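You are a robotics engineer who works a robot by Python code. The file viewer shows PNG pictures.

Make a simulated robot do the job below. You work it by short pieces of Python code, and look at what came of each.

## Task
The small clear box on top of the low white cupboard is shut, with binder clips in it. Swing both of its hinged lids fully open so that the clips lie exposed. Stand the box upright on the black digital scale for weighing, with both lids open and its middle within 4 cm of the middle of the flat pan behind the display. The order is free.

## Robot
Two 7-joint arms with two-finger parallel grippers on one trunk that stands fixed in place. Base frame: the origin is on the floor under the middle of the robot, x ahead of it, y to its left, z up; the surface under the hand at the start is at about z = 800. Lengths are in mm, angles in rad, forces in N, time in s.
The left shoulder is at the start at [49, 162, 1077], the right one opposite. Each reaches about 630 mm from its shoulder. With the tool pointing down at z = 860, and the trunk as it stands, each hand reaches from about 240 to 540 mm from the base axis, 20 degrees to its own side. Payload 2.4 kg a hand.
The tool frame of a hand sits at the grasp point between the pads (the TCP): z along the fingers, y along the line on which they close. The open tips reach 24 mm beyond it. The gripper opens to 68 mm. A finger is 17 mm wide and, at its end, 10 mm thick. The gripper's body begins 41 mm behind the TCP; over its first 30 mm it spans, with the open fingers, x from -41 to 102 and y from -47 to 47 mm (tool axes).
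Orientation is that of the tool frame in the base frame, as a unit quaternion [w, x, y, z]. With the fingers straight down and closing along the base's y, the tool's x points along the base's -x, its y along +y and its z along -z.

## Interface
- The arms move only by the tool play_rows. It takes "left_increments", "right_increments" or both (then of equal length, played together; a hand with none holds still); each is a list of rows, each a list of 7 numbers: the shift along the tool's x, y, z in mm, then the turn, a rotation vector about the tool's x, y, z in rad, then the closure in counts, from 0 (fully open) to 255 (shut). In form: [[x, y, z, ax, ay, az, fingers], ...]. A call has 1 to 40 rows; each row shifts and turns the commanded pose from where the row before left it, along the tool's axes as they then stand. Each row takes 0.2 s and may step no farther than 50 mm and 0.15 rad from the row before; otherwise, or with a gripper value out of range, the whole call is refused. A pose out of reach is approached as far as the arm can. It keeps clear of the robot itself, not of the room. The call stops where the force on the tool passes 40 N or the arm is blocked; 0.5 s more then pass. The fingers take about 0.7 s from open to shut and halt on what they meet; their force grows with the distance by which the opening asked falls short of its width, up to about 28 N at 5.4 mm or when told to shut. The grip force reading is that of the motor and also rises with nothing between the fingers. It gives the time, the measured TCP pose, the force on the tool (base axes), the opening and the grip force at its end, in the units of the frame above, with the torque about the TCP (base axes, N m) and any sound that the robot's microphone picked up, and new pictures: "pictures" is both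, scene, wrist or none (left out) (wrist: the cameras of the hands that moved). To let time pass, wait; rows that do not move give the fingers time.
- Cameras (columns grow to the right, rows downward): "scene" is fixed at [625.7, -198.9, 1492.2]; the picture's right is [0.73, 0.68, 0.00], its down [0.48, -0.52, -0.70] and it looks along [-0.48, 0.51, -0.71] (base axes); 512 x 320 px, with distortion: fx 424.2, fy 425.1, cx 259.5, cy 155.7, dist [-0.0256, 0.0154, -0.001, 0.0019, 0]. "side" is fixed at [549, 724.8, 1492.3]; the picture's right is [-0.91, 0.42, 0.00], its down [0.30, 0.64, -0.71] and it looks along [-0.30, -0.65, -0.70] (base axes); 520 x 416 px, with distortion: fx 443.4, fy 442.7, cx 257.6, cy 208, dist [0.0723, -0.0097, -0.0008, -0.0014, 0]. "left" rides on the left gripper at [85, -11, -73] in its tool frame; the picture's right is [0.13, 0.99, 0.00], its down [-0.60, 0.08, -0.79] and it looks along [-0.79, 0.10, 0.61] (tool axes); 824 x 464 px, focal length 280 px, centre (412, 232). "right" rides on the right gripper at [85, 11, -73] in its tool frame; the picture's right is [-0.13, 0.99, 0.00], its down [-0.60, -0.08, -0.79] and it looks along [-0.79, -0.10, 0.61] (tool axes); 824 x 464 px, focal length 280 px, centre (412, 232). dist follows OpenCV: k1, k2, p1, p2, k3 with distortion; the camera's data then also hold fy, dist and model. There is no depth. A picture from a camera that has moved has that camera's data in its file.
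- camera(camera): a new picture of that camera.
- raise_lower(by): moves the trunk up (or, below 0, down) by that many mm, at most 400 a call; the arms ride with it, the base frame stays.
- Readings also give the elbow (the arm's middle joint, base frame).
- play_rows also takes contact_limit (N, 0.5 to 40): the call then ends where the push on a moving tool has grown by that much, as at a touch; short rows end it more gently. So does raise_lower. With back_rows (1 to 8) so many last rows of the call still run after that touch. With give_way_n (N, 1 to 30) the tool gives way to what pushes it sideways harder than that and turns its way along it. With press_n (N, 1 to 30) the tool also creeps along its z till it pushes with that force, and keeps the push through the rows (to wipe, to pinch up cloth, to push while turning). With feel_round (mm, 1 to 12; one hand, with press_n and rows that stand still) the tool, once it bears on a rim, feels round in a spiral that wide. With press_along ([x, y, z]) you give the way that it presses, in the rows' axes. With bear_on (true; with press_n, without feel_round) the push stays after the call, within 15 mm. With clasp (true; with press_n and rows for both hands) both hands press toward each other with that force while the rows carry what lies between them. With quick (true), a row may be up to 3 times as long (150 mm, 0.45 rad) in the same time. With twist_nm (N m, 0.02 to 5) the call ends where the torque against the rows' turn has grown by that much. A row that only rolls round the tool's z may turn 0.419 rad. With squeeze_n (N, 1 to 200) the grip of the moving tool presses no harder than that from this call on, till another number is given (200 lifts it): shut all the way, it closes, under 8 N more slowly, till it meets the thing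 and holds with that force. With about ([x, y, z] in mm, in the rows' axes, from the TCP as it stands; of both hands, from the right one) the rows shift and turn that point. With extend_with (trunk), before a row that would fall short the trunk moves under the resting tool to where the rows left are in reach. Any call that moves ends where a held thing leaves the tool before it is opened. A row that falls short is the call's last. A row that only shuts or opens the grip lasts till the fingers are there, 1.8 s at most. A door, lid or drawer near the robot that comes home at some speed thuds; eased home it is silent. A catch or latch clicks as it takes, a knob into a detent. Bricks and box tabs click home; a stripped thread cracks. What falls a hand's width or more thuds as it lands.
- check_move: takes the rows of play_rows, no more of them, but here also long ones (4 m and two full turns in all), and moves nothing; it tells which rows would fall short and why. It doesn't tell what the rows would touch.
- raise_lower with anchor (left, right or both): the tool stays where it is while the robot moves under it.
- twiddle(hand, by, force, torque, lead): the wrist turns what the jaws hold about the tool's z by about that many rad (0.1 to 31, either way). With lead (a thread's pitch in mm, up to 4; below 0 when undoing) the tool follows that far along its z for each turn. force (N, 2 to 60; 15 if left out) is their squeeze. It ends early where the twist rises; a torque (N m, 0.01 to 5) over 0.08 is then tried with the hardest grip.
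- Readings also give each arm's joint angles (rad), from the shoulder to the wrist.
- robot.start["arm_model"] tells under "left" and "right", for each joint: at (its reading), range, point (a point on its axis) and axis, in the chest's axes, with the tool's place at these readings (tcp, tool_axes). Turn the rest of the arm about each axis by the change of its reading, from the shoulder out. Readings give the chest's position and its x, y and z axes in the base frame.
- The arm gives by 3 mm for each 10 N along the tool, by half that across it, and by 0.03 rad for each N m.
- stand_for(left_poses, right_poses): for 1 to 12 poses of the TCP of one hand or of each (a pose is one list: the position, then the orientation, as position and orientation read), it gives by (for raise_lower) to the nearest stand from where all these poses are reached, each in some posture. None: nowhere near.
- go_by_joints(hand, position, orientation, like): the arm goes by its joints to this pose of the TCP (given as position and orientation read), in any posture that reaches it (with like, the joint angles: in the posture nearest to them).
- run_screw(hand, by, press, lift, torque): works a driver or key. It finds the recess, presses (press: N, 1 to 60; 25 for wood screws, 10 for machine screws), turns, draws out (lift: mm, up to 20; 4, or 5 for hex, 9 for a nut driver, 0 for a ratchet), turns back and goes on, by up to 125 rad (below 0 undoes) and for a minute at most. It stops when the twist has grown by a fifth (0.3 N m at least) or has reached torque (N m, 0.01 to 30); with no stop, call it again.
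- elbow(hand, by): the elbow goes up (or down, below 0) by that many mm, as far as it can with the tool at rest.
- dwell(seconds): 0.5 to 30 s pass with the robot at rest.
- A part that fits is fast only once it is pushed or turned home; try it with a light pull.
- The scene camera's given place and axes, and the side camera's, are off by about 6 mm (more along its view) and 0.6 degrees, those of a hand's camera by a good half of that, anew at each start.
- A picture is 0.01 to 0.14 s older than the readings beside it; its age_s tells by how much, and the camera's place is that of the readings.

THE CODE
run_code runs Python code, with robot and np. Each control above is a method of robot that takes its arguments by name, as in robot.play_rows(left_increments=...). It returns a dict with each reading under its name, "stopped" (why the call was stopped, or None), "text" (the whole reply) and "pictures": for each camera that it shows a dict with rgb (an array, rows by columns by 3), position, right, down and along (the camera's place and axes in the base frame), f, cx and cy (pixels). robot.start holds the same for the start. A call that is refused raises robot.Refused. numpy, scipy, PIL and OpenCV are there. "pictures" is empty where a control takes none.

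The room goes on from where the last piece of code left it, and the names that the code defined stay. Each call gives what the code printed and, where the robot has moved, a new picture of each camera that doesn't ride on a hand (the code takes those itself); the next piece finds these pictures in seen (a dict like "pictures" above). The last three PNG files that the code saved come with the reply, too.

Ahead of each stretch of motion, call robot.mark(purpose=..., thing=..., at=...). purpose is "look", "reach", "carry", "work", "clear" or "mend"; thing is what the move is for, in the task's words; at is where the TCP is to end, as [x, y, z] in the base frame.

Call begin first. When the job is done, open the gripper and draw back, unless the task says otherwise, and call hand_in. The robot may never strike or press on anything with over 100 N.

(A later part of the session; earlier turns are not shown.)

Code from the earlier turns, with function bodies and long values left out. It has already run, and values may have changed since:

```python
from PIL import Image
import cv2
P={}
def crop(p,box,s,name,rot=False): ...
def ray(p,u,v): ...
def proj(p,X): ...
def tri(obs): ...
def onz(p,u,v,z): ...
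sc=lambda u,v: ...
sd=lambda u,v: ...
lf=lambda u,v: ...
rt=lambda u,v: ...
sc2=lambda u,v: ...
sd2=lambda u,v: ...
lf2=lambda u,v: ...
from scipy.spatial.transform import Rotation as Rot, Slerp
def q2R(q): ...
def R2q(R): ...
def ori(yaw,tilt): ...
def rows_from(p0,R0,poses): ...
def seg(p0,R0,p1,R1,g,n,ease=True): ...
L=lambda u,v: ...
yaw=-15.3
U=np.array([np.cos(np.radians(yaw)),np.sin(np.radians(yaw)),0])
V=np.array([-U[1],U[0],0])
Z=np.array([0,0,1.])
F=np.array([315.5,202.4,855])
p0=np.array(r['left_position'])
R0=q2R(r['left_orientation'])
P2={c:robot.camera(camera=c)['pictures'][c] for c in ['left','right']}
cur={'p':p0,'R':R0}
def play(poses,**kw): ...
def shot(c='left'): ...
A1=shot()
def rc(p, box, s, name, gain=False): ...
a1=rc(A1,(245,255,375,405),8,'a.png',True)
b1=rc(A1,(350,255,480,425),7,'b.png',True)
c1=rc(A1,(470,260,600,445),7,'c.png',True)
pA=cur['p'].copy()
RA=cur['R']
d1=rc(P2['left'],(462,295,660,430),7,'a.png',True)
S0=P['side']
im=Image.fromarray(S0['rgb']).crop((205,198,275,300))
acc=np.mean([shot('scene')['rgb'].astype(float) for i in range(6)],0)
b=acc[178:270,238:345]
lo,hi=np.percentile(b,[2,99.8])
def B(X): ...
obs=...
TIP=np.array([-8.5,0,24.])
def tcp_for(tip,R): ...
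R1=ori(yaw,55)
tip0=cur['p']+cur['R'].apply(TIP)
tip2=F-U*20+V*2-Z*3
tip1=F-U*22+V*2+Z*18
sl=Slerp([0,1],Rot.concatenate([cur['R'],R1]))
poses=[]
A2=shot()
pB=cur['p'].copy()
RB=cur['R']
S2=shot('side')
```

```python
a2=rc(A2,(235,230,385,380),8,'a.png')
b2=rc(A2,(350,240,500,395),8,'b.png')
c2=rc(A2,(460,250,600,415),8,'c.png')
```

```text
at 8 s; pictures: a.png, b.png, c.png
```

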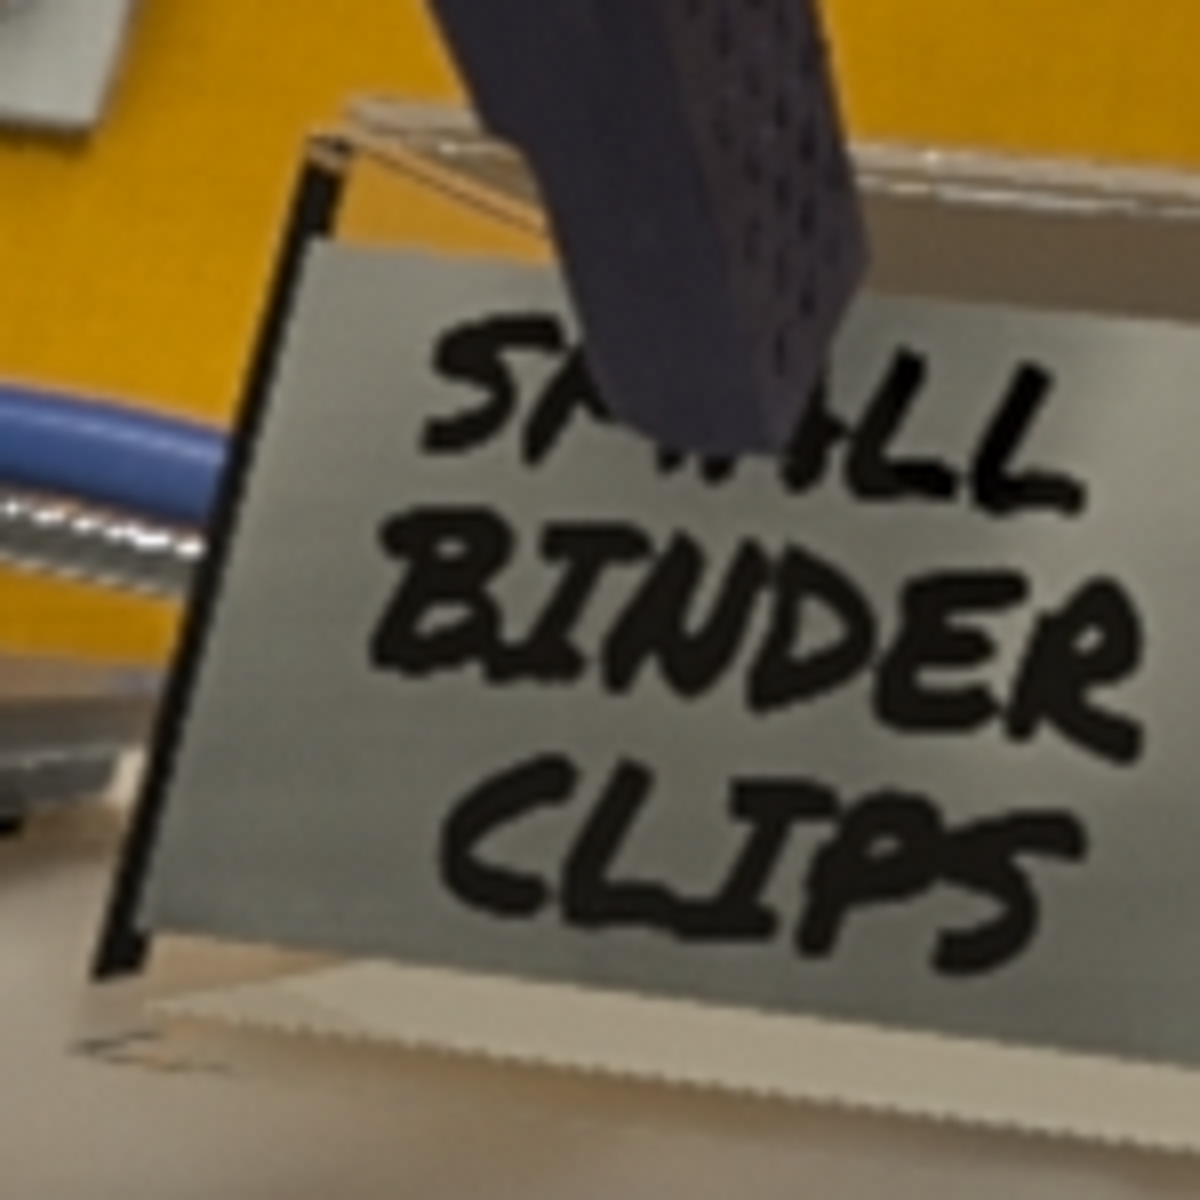

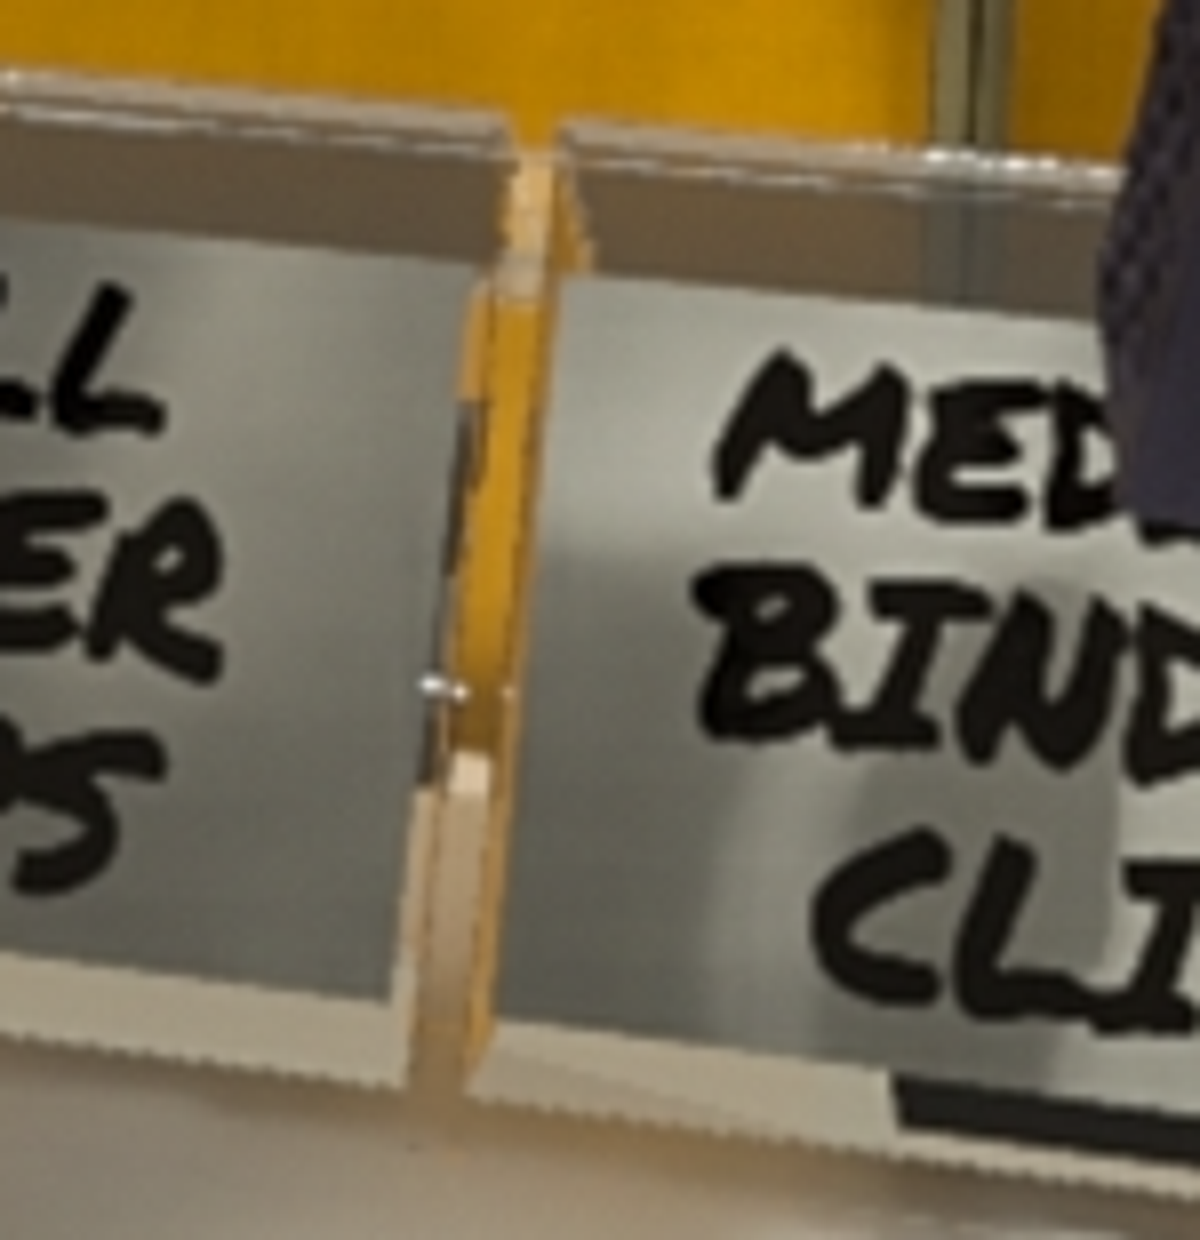

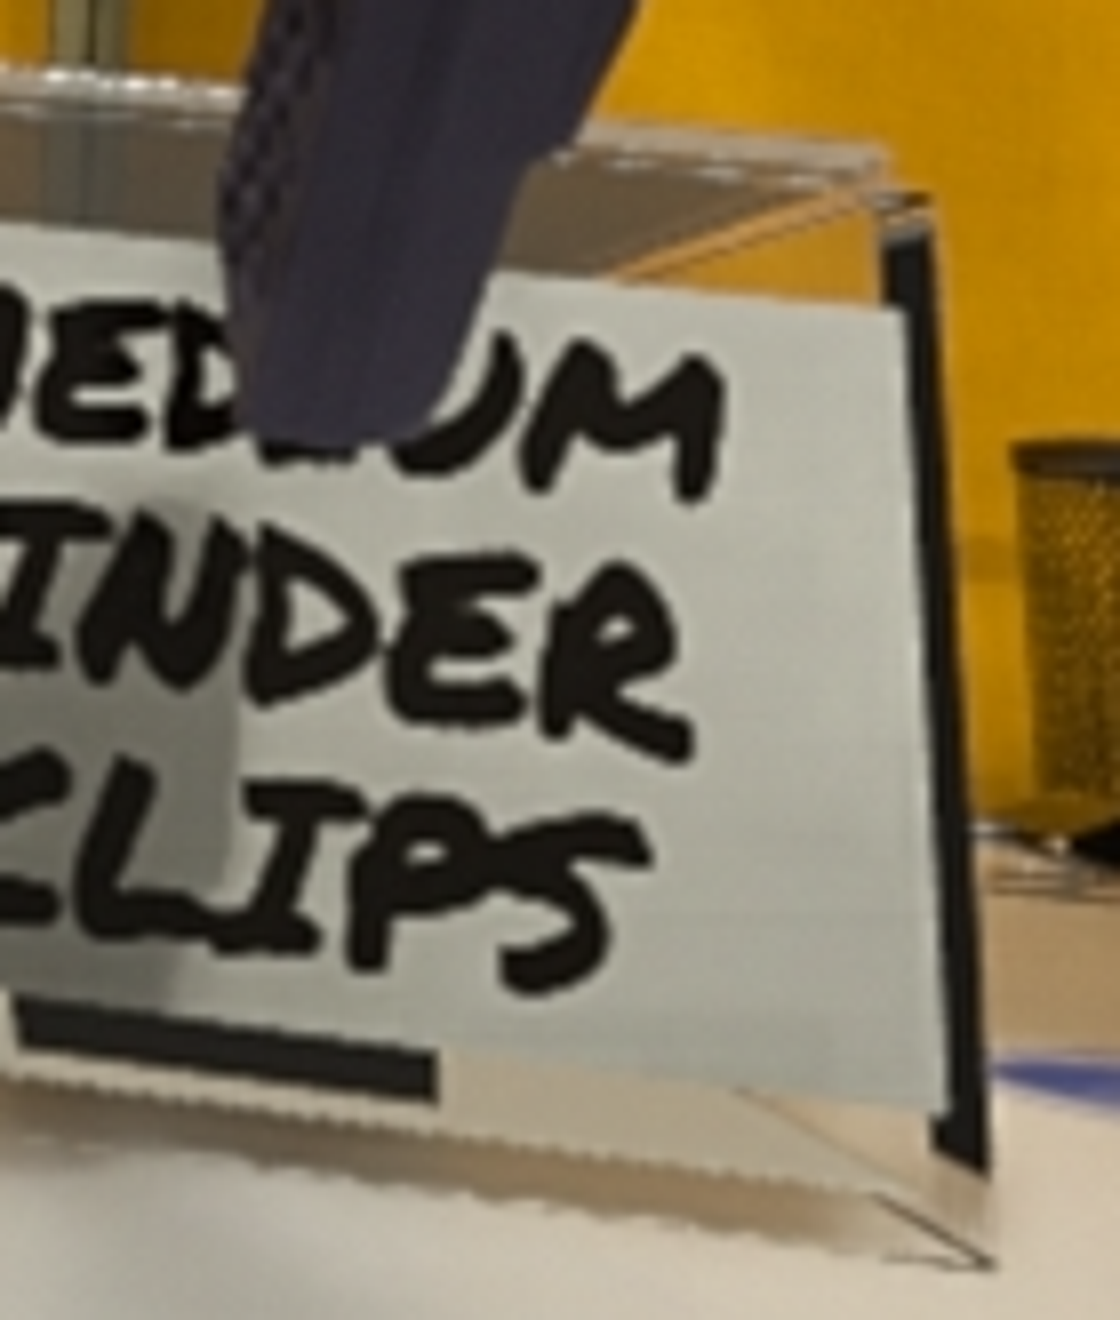

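```python
from scipy.optimize import least_squares
obs={
'labTL':[a1(112,545),a2(310,237)],
'labTR':[c1(688,722),c2(903,311),d1(1268,762)],
'labBR':[c1(548,1187),c2(948,1117)],
'labBL':[a1(200,1048),a2(135,928)],
'mTL':[b1(413,612),b2(565,273)],
'sTR':[b1(338,603),b2(476,266)],
'sBR':[b1(322,1052),b2(390,1005)],
'L2top':[a1(868,697),a2(1037,372)],
'L2end':[a1(930,797),a2(1075,500)],
'Rend':[a1(1018,975),a2(1132,750)],
'Send':[a1(982,1045),a2(1075,848)],
'Sstart':[a1(295,712),a2(432,438)],
'Mstart':[b1(568,770),b2(728,488),d1(720,610)],
'Mtop':[b1(615,690),b2(785,360)],
'Mend':[c1(455,828),c2(692,490),d1(1120,757)],
'Rend2':[c1(403,980),c2(682,750)],
'Send2':[c1(350,1035),c2(642,858)],
'lidL':[a1(92,443),a2(352,103),d1(112,300)],
'lidR':[c1(715,628),c2(884,155),d1(1290,742)],
'lidML':[b1(355,518),b2(505,122)],
'lidMR':[b1(408,523),b2(562,127)],
'wallL':[a1(80,425),a2(308,138)],
'wallR':[c1(742,620),c2(932,197),d1(1315,738)],
'botL':[a1(187,1113),a2(68,1050)],
'botR':[c1(563,1250),c2(995,1267),d1(1112,905)],
'knM':[b1(482,82),d1(665,140),b2(518,285)],
'knR':[c1(450,125),d1(1208,308)],
}
names=list(obs);NL=17
def adj(p,x):
    M=np.stack([p['right'],p['down'],p['along']],1);q=dict(p)
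    M2=M@Rot.from_rotvec(x[3:6]).as_matrix()
    q['position']=p['position']+M@x[:3];q['right'],q['down'],q['along']=M2.T
    return q
fing=[((8.5,34,24),a2(778,455)),((-8.5,34,24),a2(872,258)),((8.5,-34,24),c2(242,435))]
def res(x,wf):
    out=list(x[:3]/3)+list(x[3:6]/0.006)
    X=x[9:].reshape(-1,3)
    n=np.array([np.cos(x[6]),np.sin(x[6]),0])
    for i,k in enumerate(names):
        for p,u,v in obs[k]: out+=list((proj(adj(p,x),X[i])[0]-[u,v])/0.6)
        if i<NL: out.append(((X[i]-F)@n-x[7])/0.1)
    for pt,(p,u,v) in fing:
        out+=list((proj(adj(p,x),pB+RB.apply(np.array(pt)+[0,0,x[8]]))[0]-[u,v])*wf)
    out.append(x[8]/1.5)
    return np.array(out)
x0=np.r_[np.zeros(6),np.radians(yaw),0,0,np.concatenate([tri(obs[k])[0] for k in names])]
np.set_printoptions(suppress=True,precision=3,linewidth=150)
for wf in (0,0.8):
    s=least_squares(res,x0,args=(wf,),x_scale='jac');x=s.x
    print(wf,s.cost,x[:6],np.degrees(x[6]),x[7],x[8])
    for k,X in zip(names,x[9:].reshape(-1,3)): print('  ',k,B(X),B(tri(obs[k])[0]))
XC=x[:6].copy()
print('tip now',B(pB+RB.apply(TIP)))
```

```text
0 188.72247496250273 [-5.368 -2.976 -7.533 -0.016 -0.004  0.017] -15.809814833509737 -1.2794953742657085 -6.939623404948762e-16
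   labTL [ -0.6  81.9 855.1] [  0.2  84.6 854.9]
   labTR [ -2.1 -86.6 851.1] [ -1.2 -78.  854.2]
   labBR [ -2.  -85.  803.7] [  0.3 -78.3 807.6]
   labBL [ -0.5  82.5 807.5] [ -0.1  84.5 808.8]
   mTL [ -1.3  -5.4 853.1] [  0.4   0.3 854.5]
   sTR [ -1.3   0.7 853.1] [  0.5   6.2 854.4]
   sBR [ -1.2   1.9 805.7] [  0.4   6.6 808.1]
   L2top [ -1.1  26.  849.2] [  0.1  30.6 850.2]
   L2end [ -1.1  22.  840.8] [  0.5  26.7 842. ]
   Rend [ -1.1  16.  825. ] [  1.1  20.7 826.5]
   Send [ -1.1  18.9 818.3] [  0.4  23.3 820.2]
   Sstart [ -0.7  69.5 841.6] [  0.7  72.8 841.9]
   Mstart [ -1.4 -17.8 839.4] [ -0.8 -11.8 841.5]
   Mtop [ -1.5 -21.  848. ] [  0.  -14.9 850. ]
   Mend [ -1.9 -72.5 838.7] [ -0.8 -64.8 841.8]
   Rend2 [ -1.9 -71.  822.9] [  0.9 -64.2 826. ]
   Send2 [ -1.9 -68.  816.4] [  0.9 -61.6 819.6]
   lidL [ -2.6  80.1 865.2] [ -0.7  84.4 864.2]
   lidR [ -4.5 -85.3 861.2] [ -3.2 -76.5 863.8]
   lidML [ -3.8  -0.8 863. ] [ -1.7   4.9 864.1]
   lidMR [ -3.7  -4.8 863. ] [ -1.6   1.1 864.1]
   wallL [  1.5  84.9 863.1] [  2.8  88.  862.5]
   wallR [ -1.1 -89.3 859.2] [  0.  -80.4 862. ]
   botL [  0.2  85.4 799.5] [  0.4  87.  801.1]
   botR [ -1.4 -87.4 796.1] [ -0.1 -80.5 800.3]
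   knM [ 67.   -1.4 864.1] [ 66.7   4.9 864.1]
   knR [ 64.7 -86.8 863.8] [ 64.9 -77.6 865.4]
0.8 204.04658641663696 [-0.467 -2.89  -4.551 -0.017 -0.004  0.011] -15.724813965271684 -0.52801113288462 -0.1356252893109522
   labTL [  0.1  85.6 854.8] [  0.2  84.6 854.9]
   labTR [ -1.2 -81.  851.9] [ -1.2 -78.  854.2]
   labBR [ -1.1 -79.6 805. ] [  0.3 -78.3 807.6]
   labBL [  0.1  85.9 807.9] [ -0.1  84.5 808.8]
   mTL [ -0.5  -0.6 853.4] [  0.4   0.3 854.5]
   sTR [ -0.5   5.4 853.4] [  0.5   6.2 854.4]
   sBR [ -0.5   6.4 806.6] [  0.4   6.6 808.1]
   L2top [ -0.3  30.4 849.4] [  0.1  30.6 850.2]
   L2end [ -0.3  26.4 841.1] [  0.5  26.7 842. ]
   Rend [ -0.3  20.4 825.5] [  1.1  20.7 826.5]
   Send [ -0.3  23.2 818.9] [  0.4  23.3 820.2]
   Sstart [  0.   73.3 841.6] [  0.7  72.8 841.9]
   Mstart [ -0.6 -12.9 839.9] [ -0.8 -11.8 841.5]
   Mtop [ -0.7 -16.1 848.5] [  0.  -14.9 850. ]
   Mend [ -1.  -67.1 839.6] [ -0.8 -64.8 841.8]
   Rend2 [ -1.  -65.6 823.9] [  0.9 -64.2 826. ]
   Send2 [ -1.  -62.8 817.5] [  0.9 -61.6 819.6]
   lidL [ -1.7  84.1 864.8] [ -0.7  84.4 864.2]
   lidR [ -3.7 -79.6 861.9] [ -3.2 -76.5 863.8]
   lidML [ -3.    4.  863.2] [ -1.7   4.9 864.1]
   lidMR [ -2.9  -0.  863.2] [ -1.6   1.1 864.1]
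   wallL [  2.1  88.5 862.8] [  2.8  88.  862.5]
   wallR [ -0.3 -83.6 860. ] [  0.  -80.4 862. ]
   botL [  0.9  88.7 800. ] [  0.4  87.  801.1]
   botR [ -0.4 -82.1 797.4] [ -0.1 -80.5 800.3]
   knM [ 67.4   3.5 864.3] [ 66.7   4.9 864.1]
   knR [ 65.8 -81.4 864.1] [ 64.9 -77.6 865.4]
tip now [-19.6   2.7 852.8]
at 8 s; pictures: none, as the robot has not moved
```

```python
ix={k:i for i,k in enumerate(names)}
def res2(x,wf):
    X=x[9:].reshape(-1,3)
    ex=[(X[ix[a],2]-X[ix[b],2])/0.2 for a,b in [('labTL','labTR'),('labBL','labBR'),('lidL','lidR'),('mTL','labTL'),('botL','botR')]]
    return np.r_[res(x,wf),ex]
for wf in (0,0.8):
    s=least_squares(res2,x0,args=(wf,),x_scale='jac',loss='cauchy',f_scale=1.5,max_nfev=60);x=s.x
    print(wf,s.cost,x[:6],np.degrees(x[6]),x[7],x[8])
    for k,X in zip(names,x[9:].reshape(-1,3)): print('  ',k,B(X),[np.round(proj(adj(p,x),X)[0]-[u,v],1) for p,u,v in obs[k]])
    print([np.round(proj(adj(p,x),pB+RB.apply(np.array(pt)+[0,0,x[8]]))[0]-[u,v],1) for pt,(p,u,v) in fing])
XC=x[:6].copy()
for p,pp,RR in [(A1,pA,RA),(A2,pB,RB),(P['left'],np.array(robot.start['left_position']),q2R(robot.start['left_orientation'])),(P2['left'],p0,R0)]:
    print('cam in tool',RR.inv().apply(p['position']-pp))
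```

```text
0 71.14210838557602 [-0.206 -2.937 -6.574 -0.007  0.012 -0.002] -15.227730361953993 -2.333015447257519 -2.833087780841511e-08
   labTL [ -2.4  88.5 851.2] [array([ 0.2, -0. ]), array([-0.2, -0.4])]
   labTR [ -2.2 -78.4 851.1] [array([4.5, 0.2]), array([-0.2,  0.1]), array([-0.1,  0.2])]
   labBR [ -2.3 -77.9 803.9] [array([3.9, 0.8]), array([-0.2, -0.1])]
   labBL [ -2.5  88.1 803.9] [array([-0.1,  0.6]), array([ 0.1, -0.3])]
   mTL [ -2.3   1.3 851.2] [array([ 0.9, -0.1]), array([-0.8,  0. ])]
   sTR [ -2.3   7.7 851.1] [array([ 1.8, -0.1]), array([-0.4,  0. ])]
   sBR [ -2.4   8.  803.9] [array([1.5, 0.3]), array([-0.4, -0.2])]
   L2top [ -2.4  32.5 846.7] [array([0.8, 0.2]), array([-0.8, -0.3])]
   L2end [ -2.4  28.6 838.4] [array([ 1.4, -0.1]), array([-0.5, -0. ])]
   Rend [ -2.3  22.3 822.8] [array([ 1.3, -0.5]), array([-0.4,  0.2])]
   Send [ -2.4  25.1 816.1] [array([1.3, 0.2]), array([-0.5, -0.2])]
   Sstart [ -2.4  75.8 838.1] [array([-0.1, -0.3]), array([0.1, 0.3])]
   Mstart [ -2.3 -11.7 838. ] [array([ 0.4, -0. ]), array([-2.2,  0. ]), array([-0. , -0.1])]
   Mtop [ -2.3 -14.  846.6] [array([2. , 0.4]), array([-0.4, -0.3])]
   Mend [ -2.2 -64.9 838.4] [array([ 3.5, -0.1]), array([-0.6,  0.2]), array([ 0.4, -0. ])]
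   Rend2 [ -2.2 -63.6 822.6] [array([ 4. , -0.2]), array([-0.2,  0.2])]
   Send2 [ -2.2 -61.  816.1] [array([ 3.2, -0.3]), array([-0.2,  0.2])]
   lidL [ -3.9  87.2 861.2] [array([-0.2,  0.1]), array([ 0.1, -0.4]), array([ 0.6, -0.9])]
   lidR [ -4.4 -76.8 861.1] [array([ 5.8, -0.1]), array([0. , 0.4]), array([-0.6,  0.3])]
   lidML [ -4.3   5.4 861.1] [array([0.3, 0. ]), array([-2.6, -0. ])]
   lidMR [ -4.3   2.6 861. ] [array([2.6, 0. ]), array([-0.3, -0. ])]
   wallL [  0.1  91.9 859.2] [array([0.8, 0. ]), array([-0.8, -0.2])]
   wallR [ -0.8 -81.3 859.2] [array([ 3.7, -0.4]), array([-0. ,  0.1]), array([-0.7,  0.6])]
   botL [ -2.7  90.3 796.3] [array([ 0.1, -0. ]), array([-0.1,  0. ])]
   botR [ -1.9 -80.2 796.3] [array([4.6, 0.4]), array([-0.3, -0. ]), array([ 0.6, -0.7])]
   knM [ 67.3   4.1 861.8] [array([ 0.1, -0.4]), array([-0.1,  0.5]), array([-8.5,  0.2])]
   knR [ 66.8 -79.8 862.4] [array([ 0.2, -0.1]), array([-2.6,  0. ])]
[array([-7.8,  3.6]), array([-7.4,  3.6]), array([0.4, 5.5])]
0.8 77.21579679727124 [-3.377 -2.154 -5.283 -0.002  0.009 -0.003] -15.265652203737421 -1.829760014442579 2.1130364564976603
   labTL [ -1.9  84.3 851.8] [array([ 0.4, -0. ]), array([-0.4, -0.4])]
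   labTR [ -1.8 -81.6 851.8] [array([4.2, 0.1]), array([-0.3,  0.2]), array([-0. ,  0.2])]
   labBR [ -1.8 -81.1 804.7] [array([3.8, 0.9]), array([-0.2, -0.1])]
   labBL [ -1.9  84.1 804.7] [array([0.1, 0.6]), array([-0.1, -0.5])]
   mTL [ -1.8  -2.1 851.8] [array([ 1.1, -0.1]), array([-0.7,  0. ])]
   sTR [ -1.8   4.2 851.7] [array([ 2. , -0.1]), array([-0.4,  0. ])]
   sBR [ -1.8   4.5 804.7] [array([1.8, 0.4]), array([-0.4, -0.2])]
   L2top [ -1.9  28.7 847.4] [array([0.8, 0.2]), array([-1. , -0.3])]
   L2end [ -1.8  25.  839.1] [array([ 1.7, -0. ]), array([-0.4, -0. ])]
   Rend [ -1.8  18.7 823.5] [array([ 1.6, -0.5]), array([-0.4,  0.2])]
   Send [ -1.9  21.5 816.9] [array([1.6, 0.3]), array([-0.4, -0.2])]
   Sstart [ -1.9  71.8 838.8] [array([ 0.1, -0.3]), array([-0.1,  0.2])]
   Mstart [ -1.8 -15.1 838.7] [array([ 0.5, -0. ]), array([-2.3,  0. ]), array([-0.1, -0. ])]
   Mtop [ -1.8 -17.3 847.2] [array([2.1, 0.3]), array([-0.4, -0.3])]
   Mend [ -1.8 -68.2 839.1] [array([ 3.3, -0.1]), array([-0.7,  0.2]), array([0.5, 0. ])]
   Rend2 [ -1.8 -66.8 823.3] [array([ 3.9, -0.2]), array([-0.2,  0.1])]
   Send2 [ -1.8 -64.2 816.9] [array([ 3.2, -0.2]), array([-0.2,  0.2])]
   lidL [ -3.2  83.1 861.7] [array([0. , 0.2]), array([-0.1, -0.5]), array([ 0.3, -0.9])]
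   lidR [ -3.8 -80.  861.6] [array([ 5.5, -0.1]), array([0. , 0.3]), array([-0.5,  0.3])]
   lidML [ -3.8   3.2 861.5] [array([2.8, 0. ]), array([-0.3, -0.1])]
   lidMR [ -3.7  -0.8 861.6] [array([2.7, 0. ]), array([-0.3, -0. ])]
   wallL [  0.6  87.9 859.8] [array([1.5, 0. ]), array([-0.5, -0.2])]
   wallR [ -0.2 -84.5 859.8] [array([ 3.4, -0.3]), array([-0. ,  0.1]), array([-0.7,  0.5])]
   botL [ -2.1  86.3 797.2] [array([0.4, 0. ]), array([-0.3, -0.1])]
   botR [ -1.6 -83.3 797.2] [array([4.6, 0.4]), array([-0.4,  0. ]), array([ 0.8, -0.6])]
   knM [ 67.5   0.5 862. ] [array([ 0.2, -0.3]), array([-0.2,  0.4]), array([-8.4,  0.1])]
   knR [ 67.4 -83.1 862.4] [array([ 0.2, -0.1]), array([-2.4,  0. ])]
[array([-0.3, -0.3]), array([-0.5,  0.2]), array([8.5, 1.3])]
cam in tool [ 84.009 -12.156 -74.27 ]
cam in tool [ 85.642 -10.582 -71.524]
cam in tool [ 83.927 -10.563 -73.591]
cam in tool [ 84.826 -10.664 -73.389]
at 8 s; pictures: none, as the robot has not moved
```

```python
def avg(c,n=6):
    ps=[shot(c) for i in range(n)];q=dict(ps[0]);q['f32']=np.mean([p['rgb'].astype(np.float32) for p in ps],0);q['rgb']=q['f32'].round().astype(np.uint8);return q
S2=avg('side');C2=avg('scene')
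cmd={'p':pB.copy(),'R':R1}
def go(poses,**kw):
    cur['p']=cmd['p'];cur['R']=cmd['R']
    r=play(poses,**kw)
    if r['stopped']: cmd['p']=cur['p'].copy();cmd['R']=cur['R']
    else: cmd['p']=np.array(poses[-1][0],float);cmd['R']=poses[-1][1]
    print('tip cmd',B(cmd['p']+cmd['R'].apply(TIP)),'meas',B(cur['p']+cur['R'].apply(TIP)))
    return r
def W(u,v,z): return F+U*u+V*v+Z*(z-F[2])
def tp(u,z,tilt,v=2.7,g=0):
    R=ori(yaw,tilt);return (tcp_for(W(u,v,z),R),R,g)
r=go([tp(u,853,55) for u in (-14,-7.5,-3.5,-1.2,0)])
A3=shot();S3=avg('side');C3=avg('scene')
def shift(a,b,box):
    g=lambda p:cv2.cvtColor(p['f32'][box[1]:box[3],box[0]:box[2]],cv2.COLOR_RGB2GRAY)
    w=np.eye(2,3,dtype=np.float32)
    cc,w=cv2.findTransformECC(g(a),g(b),w,cv2.MOTION_TRANSLATION,(3,100,1e-6),None,1);return round(cc,3),w[:,2]
print(shift(S2,S3,(225,258,250,290)),shift(S2,S3,(223,234,250,252)),shift(C2,C3,(256,222,286,255)),shift(C2,C3,(292,213,328,240)))
crop(A3,(0,0,824,464),2,'c.png',True)
crop(S3,(200,185,320,305),9,'b.png')
```

```text
stopped None t 8.8 pos [292.4, 211.1, 859.4] want [292.5 211.5 859.8] F [-1.2, -0.1, 0.0] T [-0.03, 0.0, -0.01] open 68.0 0.0 q [-0.236, 1.028, -0.634, 1.946, -0.6, -0.426, 1.456]
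left joints allow a turn about the tool's z of: [5.411, -4.014]
tip cmd [  0.    2.7 853. ] meas [ -0.    2.3 852.6]
(0.87, array([-1.268,  0.431], dtype=float32)) (0.864, array([-1.354,  0.355], dtype=float32)) (0.993, array([0.819, 0.879], dtype=float32)) (0.982, array([0.96 , 0.751], dtype=float32))
at 9 s; pictures: scene, side, c.png, b.png
```

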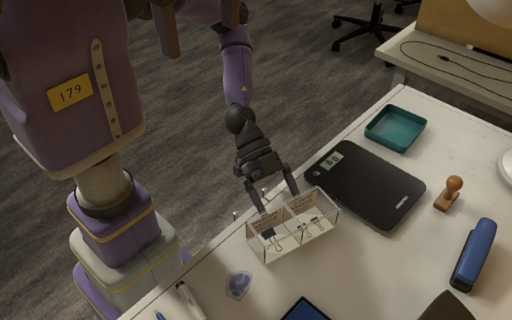

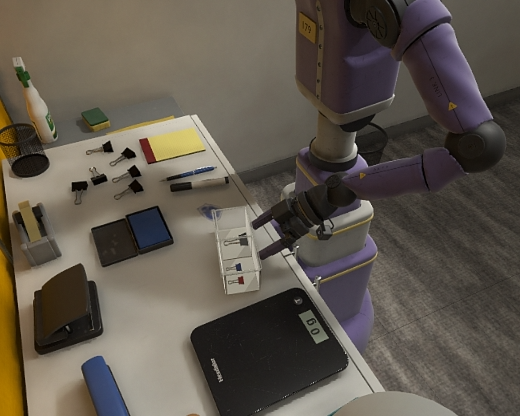

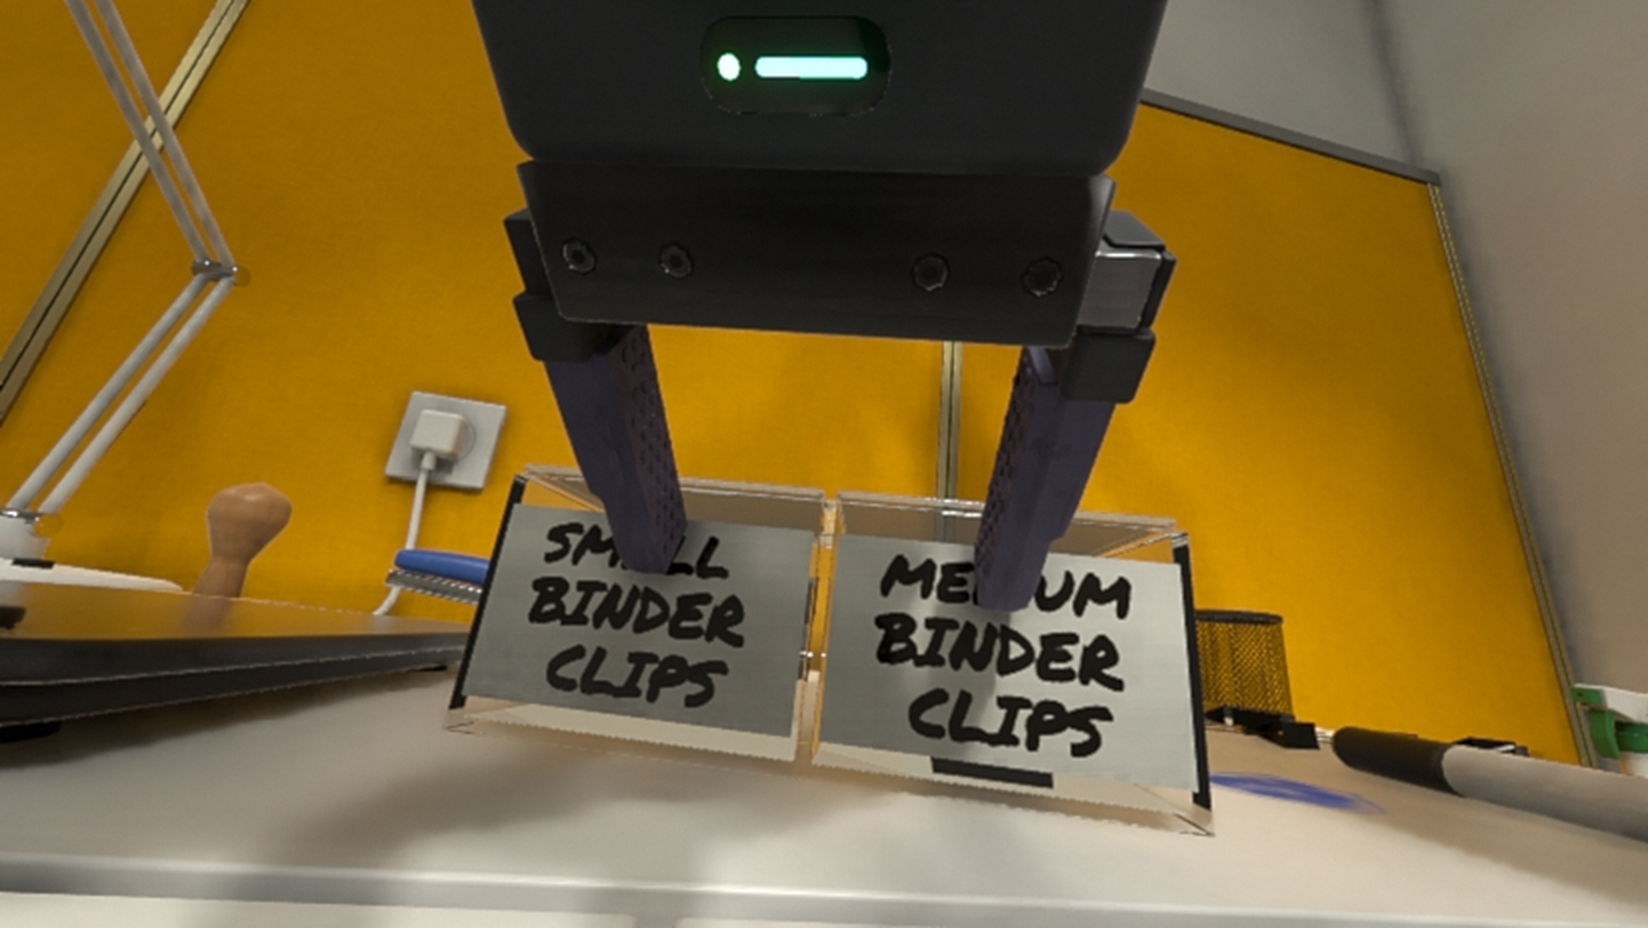

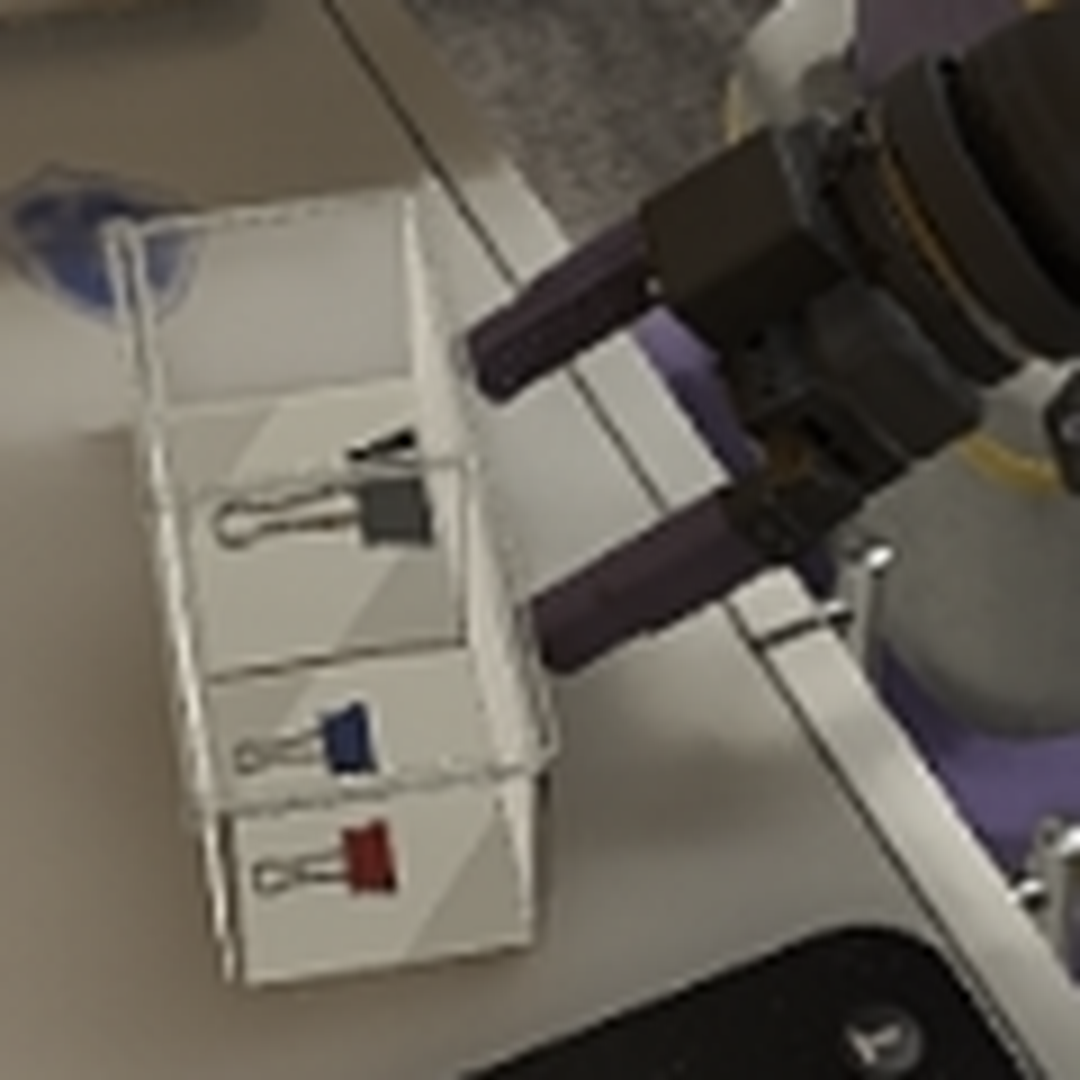

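```python
poses=[tp(-0.5,855.5,55),tp(-0.5,859.5,55),tp(-0.2,864,55),tp(1.5,869.5,55),tp(4.5,876,54.5),tp(9,883,53.5)]
robot.mark(purpose="work",thing="both hinged lids of the box",at=[float(a) for a in poses[-1][0]])
r=go(poses)
A4=shot();S4=avg('side');C4=avg('scene')
print(shift(S3,S4,(225,258,250,290)),shift(S3,S4,(223,234,250,252)),shift(C3,C4,(256,222,286,255)),shift(C3,C4,(292,213,328,240)))
crop(A4,(0,0,824,464),2,'c.png',True)
crop(S4,(200,185,320,305),9,'b.png')
```

```text
stopped None t 10.3 pos [301.6, 209.3, 889.8] want [301.4 209.1 890.4] F [-1.0, 0.4, 0.5] T [0.0, 0.03, 0.01] open 68.0 0.1 q [-0.12, 1.166, -0.724, 2.089, -0.419, -0.539, 1.41]
left joints allow a turn about the tool's z of: [5.236, -3.84]
tip cmd [  9.    2.7 883. ] meas [  9.2   3.  882.5]
(0.902, array([-1.358,  0.292], dtype=float32)) (0.91, array([-1.231,  0.284], dtype=float32)) (0.978, array([0.694, 1.076], dtype=float32)) (0.969, array([0.984, 1.017], dtype=float32))
at 10 s; pictures: scene, side, c.png, b.png
```

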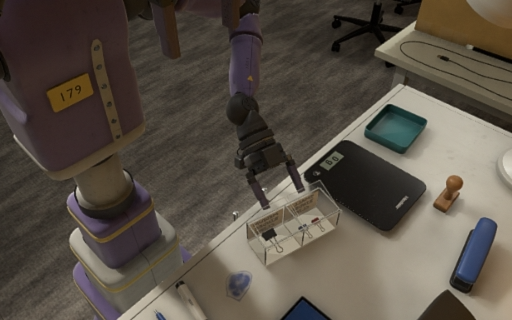

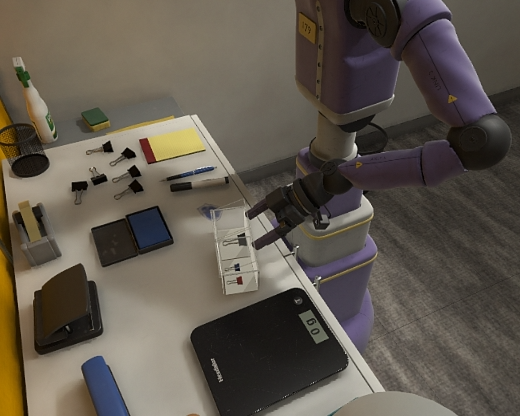

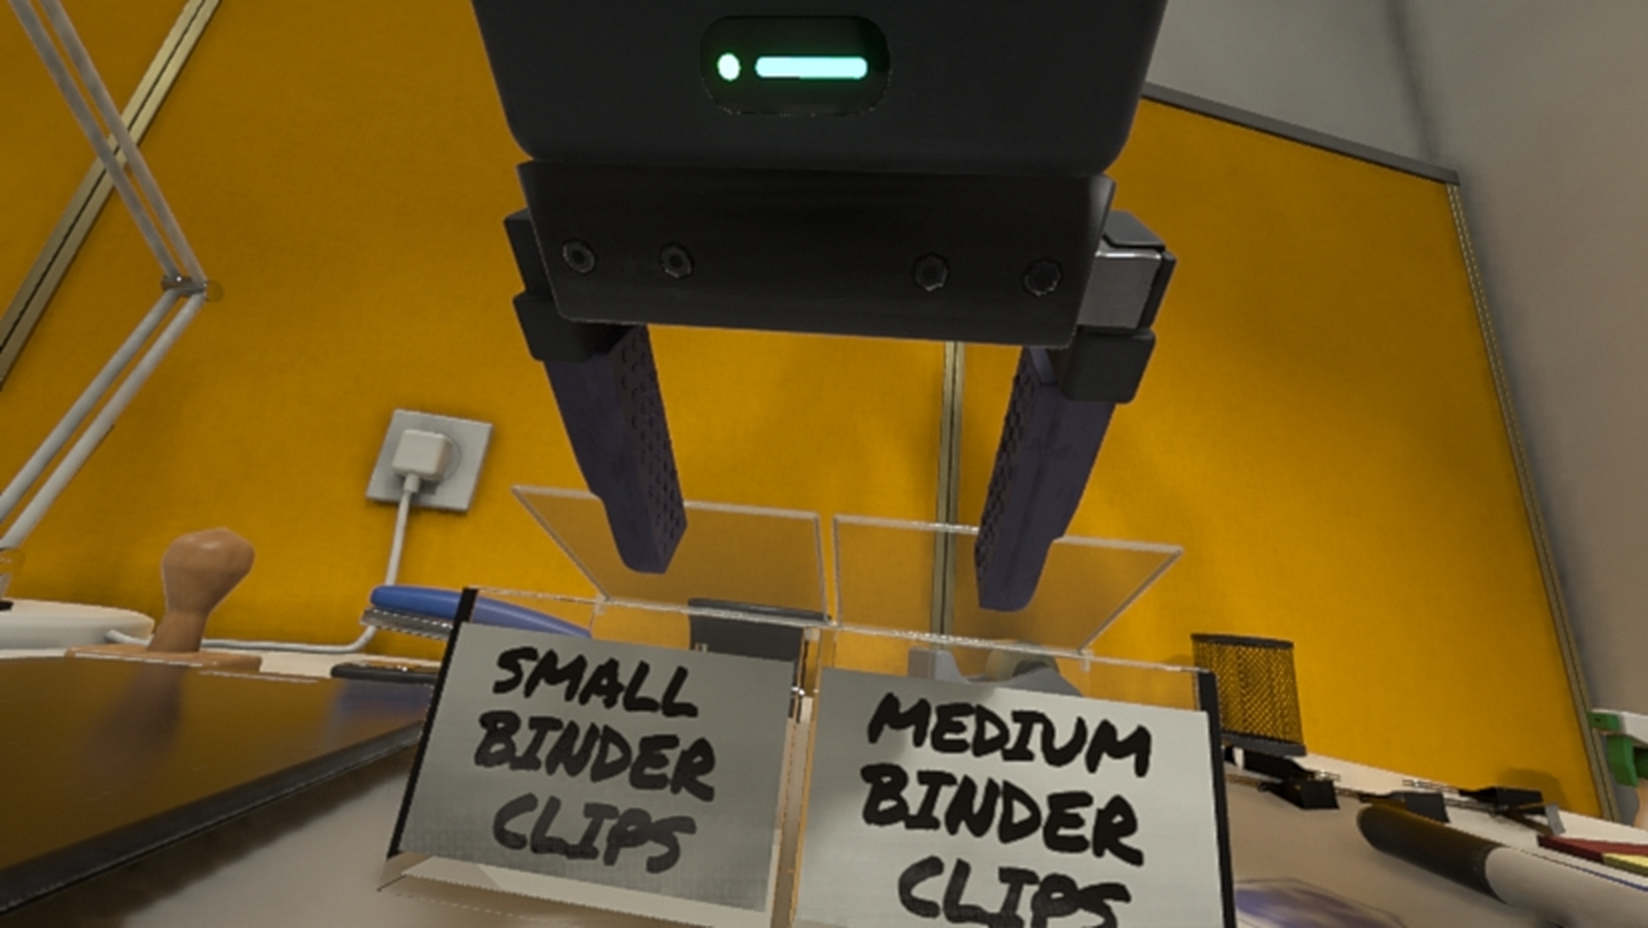

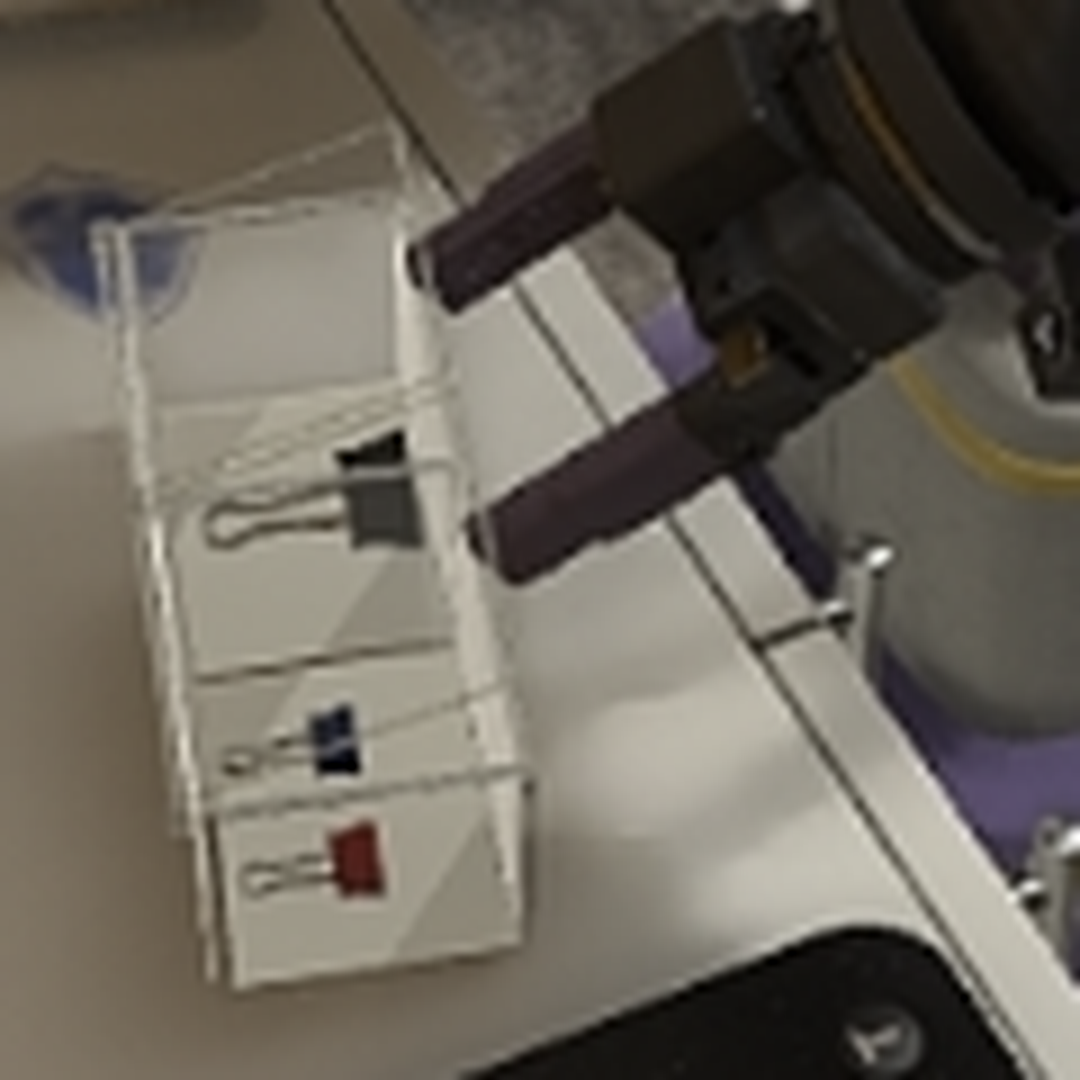

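```python
HU,HZ=72,862
def arc(a,rad,tilt,g=0): return tp(HU-rad*np.cos(np.radians(a)),HZ+rad*np.sin(np.radians(a)),tilt,g=g)
angs=[23,30,38,46,54,62,70,78,85,91,96,99]
poses=[arc(a,np.interp(a,[18,40,90],[66.3,66,63]),np.interp(a,[18,45,99],[53.5,52,38])) for a in angs]
robot.mark(purpose="work",thing="both hinged lids of the box",at=[float(a) for a in poses[-1][0]])
print(robot.check_move(left_increments=rows_from(cmd['p'],cmd['R'],poses))['text'])
r=go(poses)
A5=shot();S5=avg('side');C5=avg('scene')
print(shift(S4,S5,(223,272,250,292)),shift(C4,C5,(256,222,286,255)))
crop(A5,(0,0,824,464),2,'c.png',True)
crop(S5,(170,160,320,305),7,'b.png')
crop(C5,(230,150,380,280),7,'a.png')
```

```text
every row is in reach
stopped None t 12.9 pos [374.0, 188.1, 938.7] want [374.5 189.1 937.9] F [-0.1, 0.1, -0.4] T [-0.04, 0.01, -0.01] open 68.0 0.0 q [0.552, 1.077, -0.939, 2.051, 0.569, -0.923, 0.752]
left joints allow a turn about the tool's z of: [4.712, -3.491]
tip cmd [ 81.9   2.7 924.2] meas [ 81.8   1.6 925.2]
(0.679, array([ 5.637, -0.733], dtype=float32)) (0.965, array([-3.494, -4.434], dtype=float32))
at 13 s; pictures: scene, side, c.png, b.png, a.png
```

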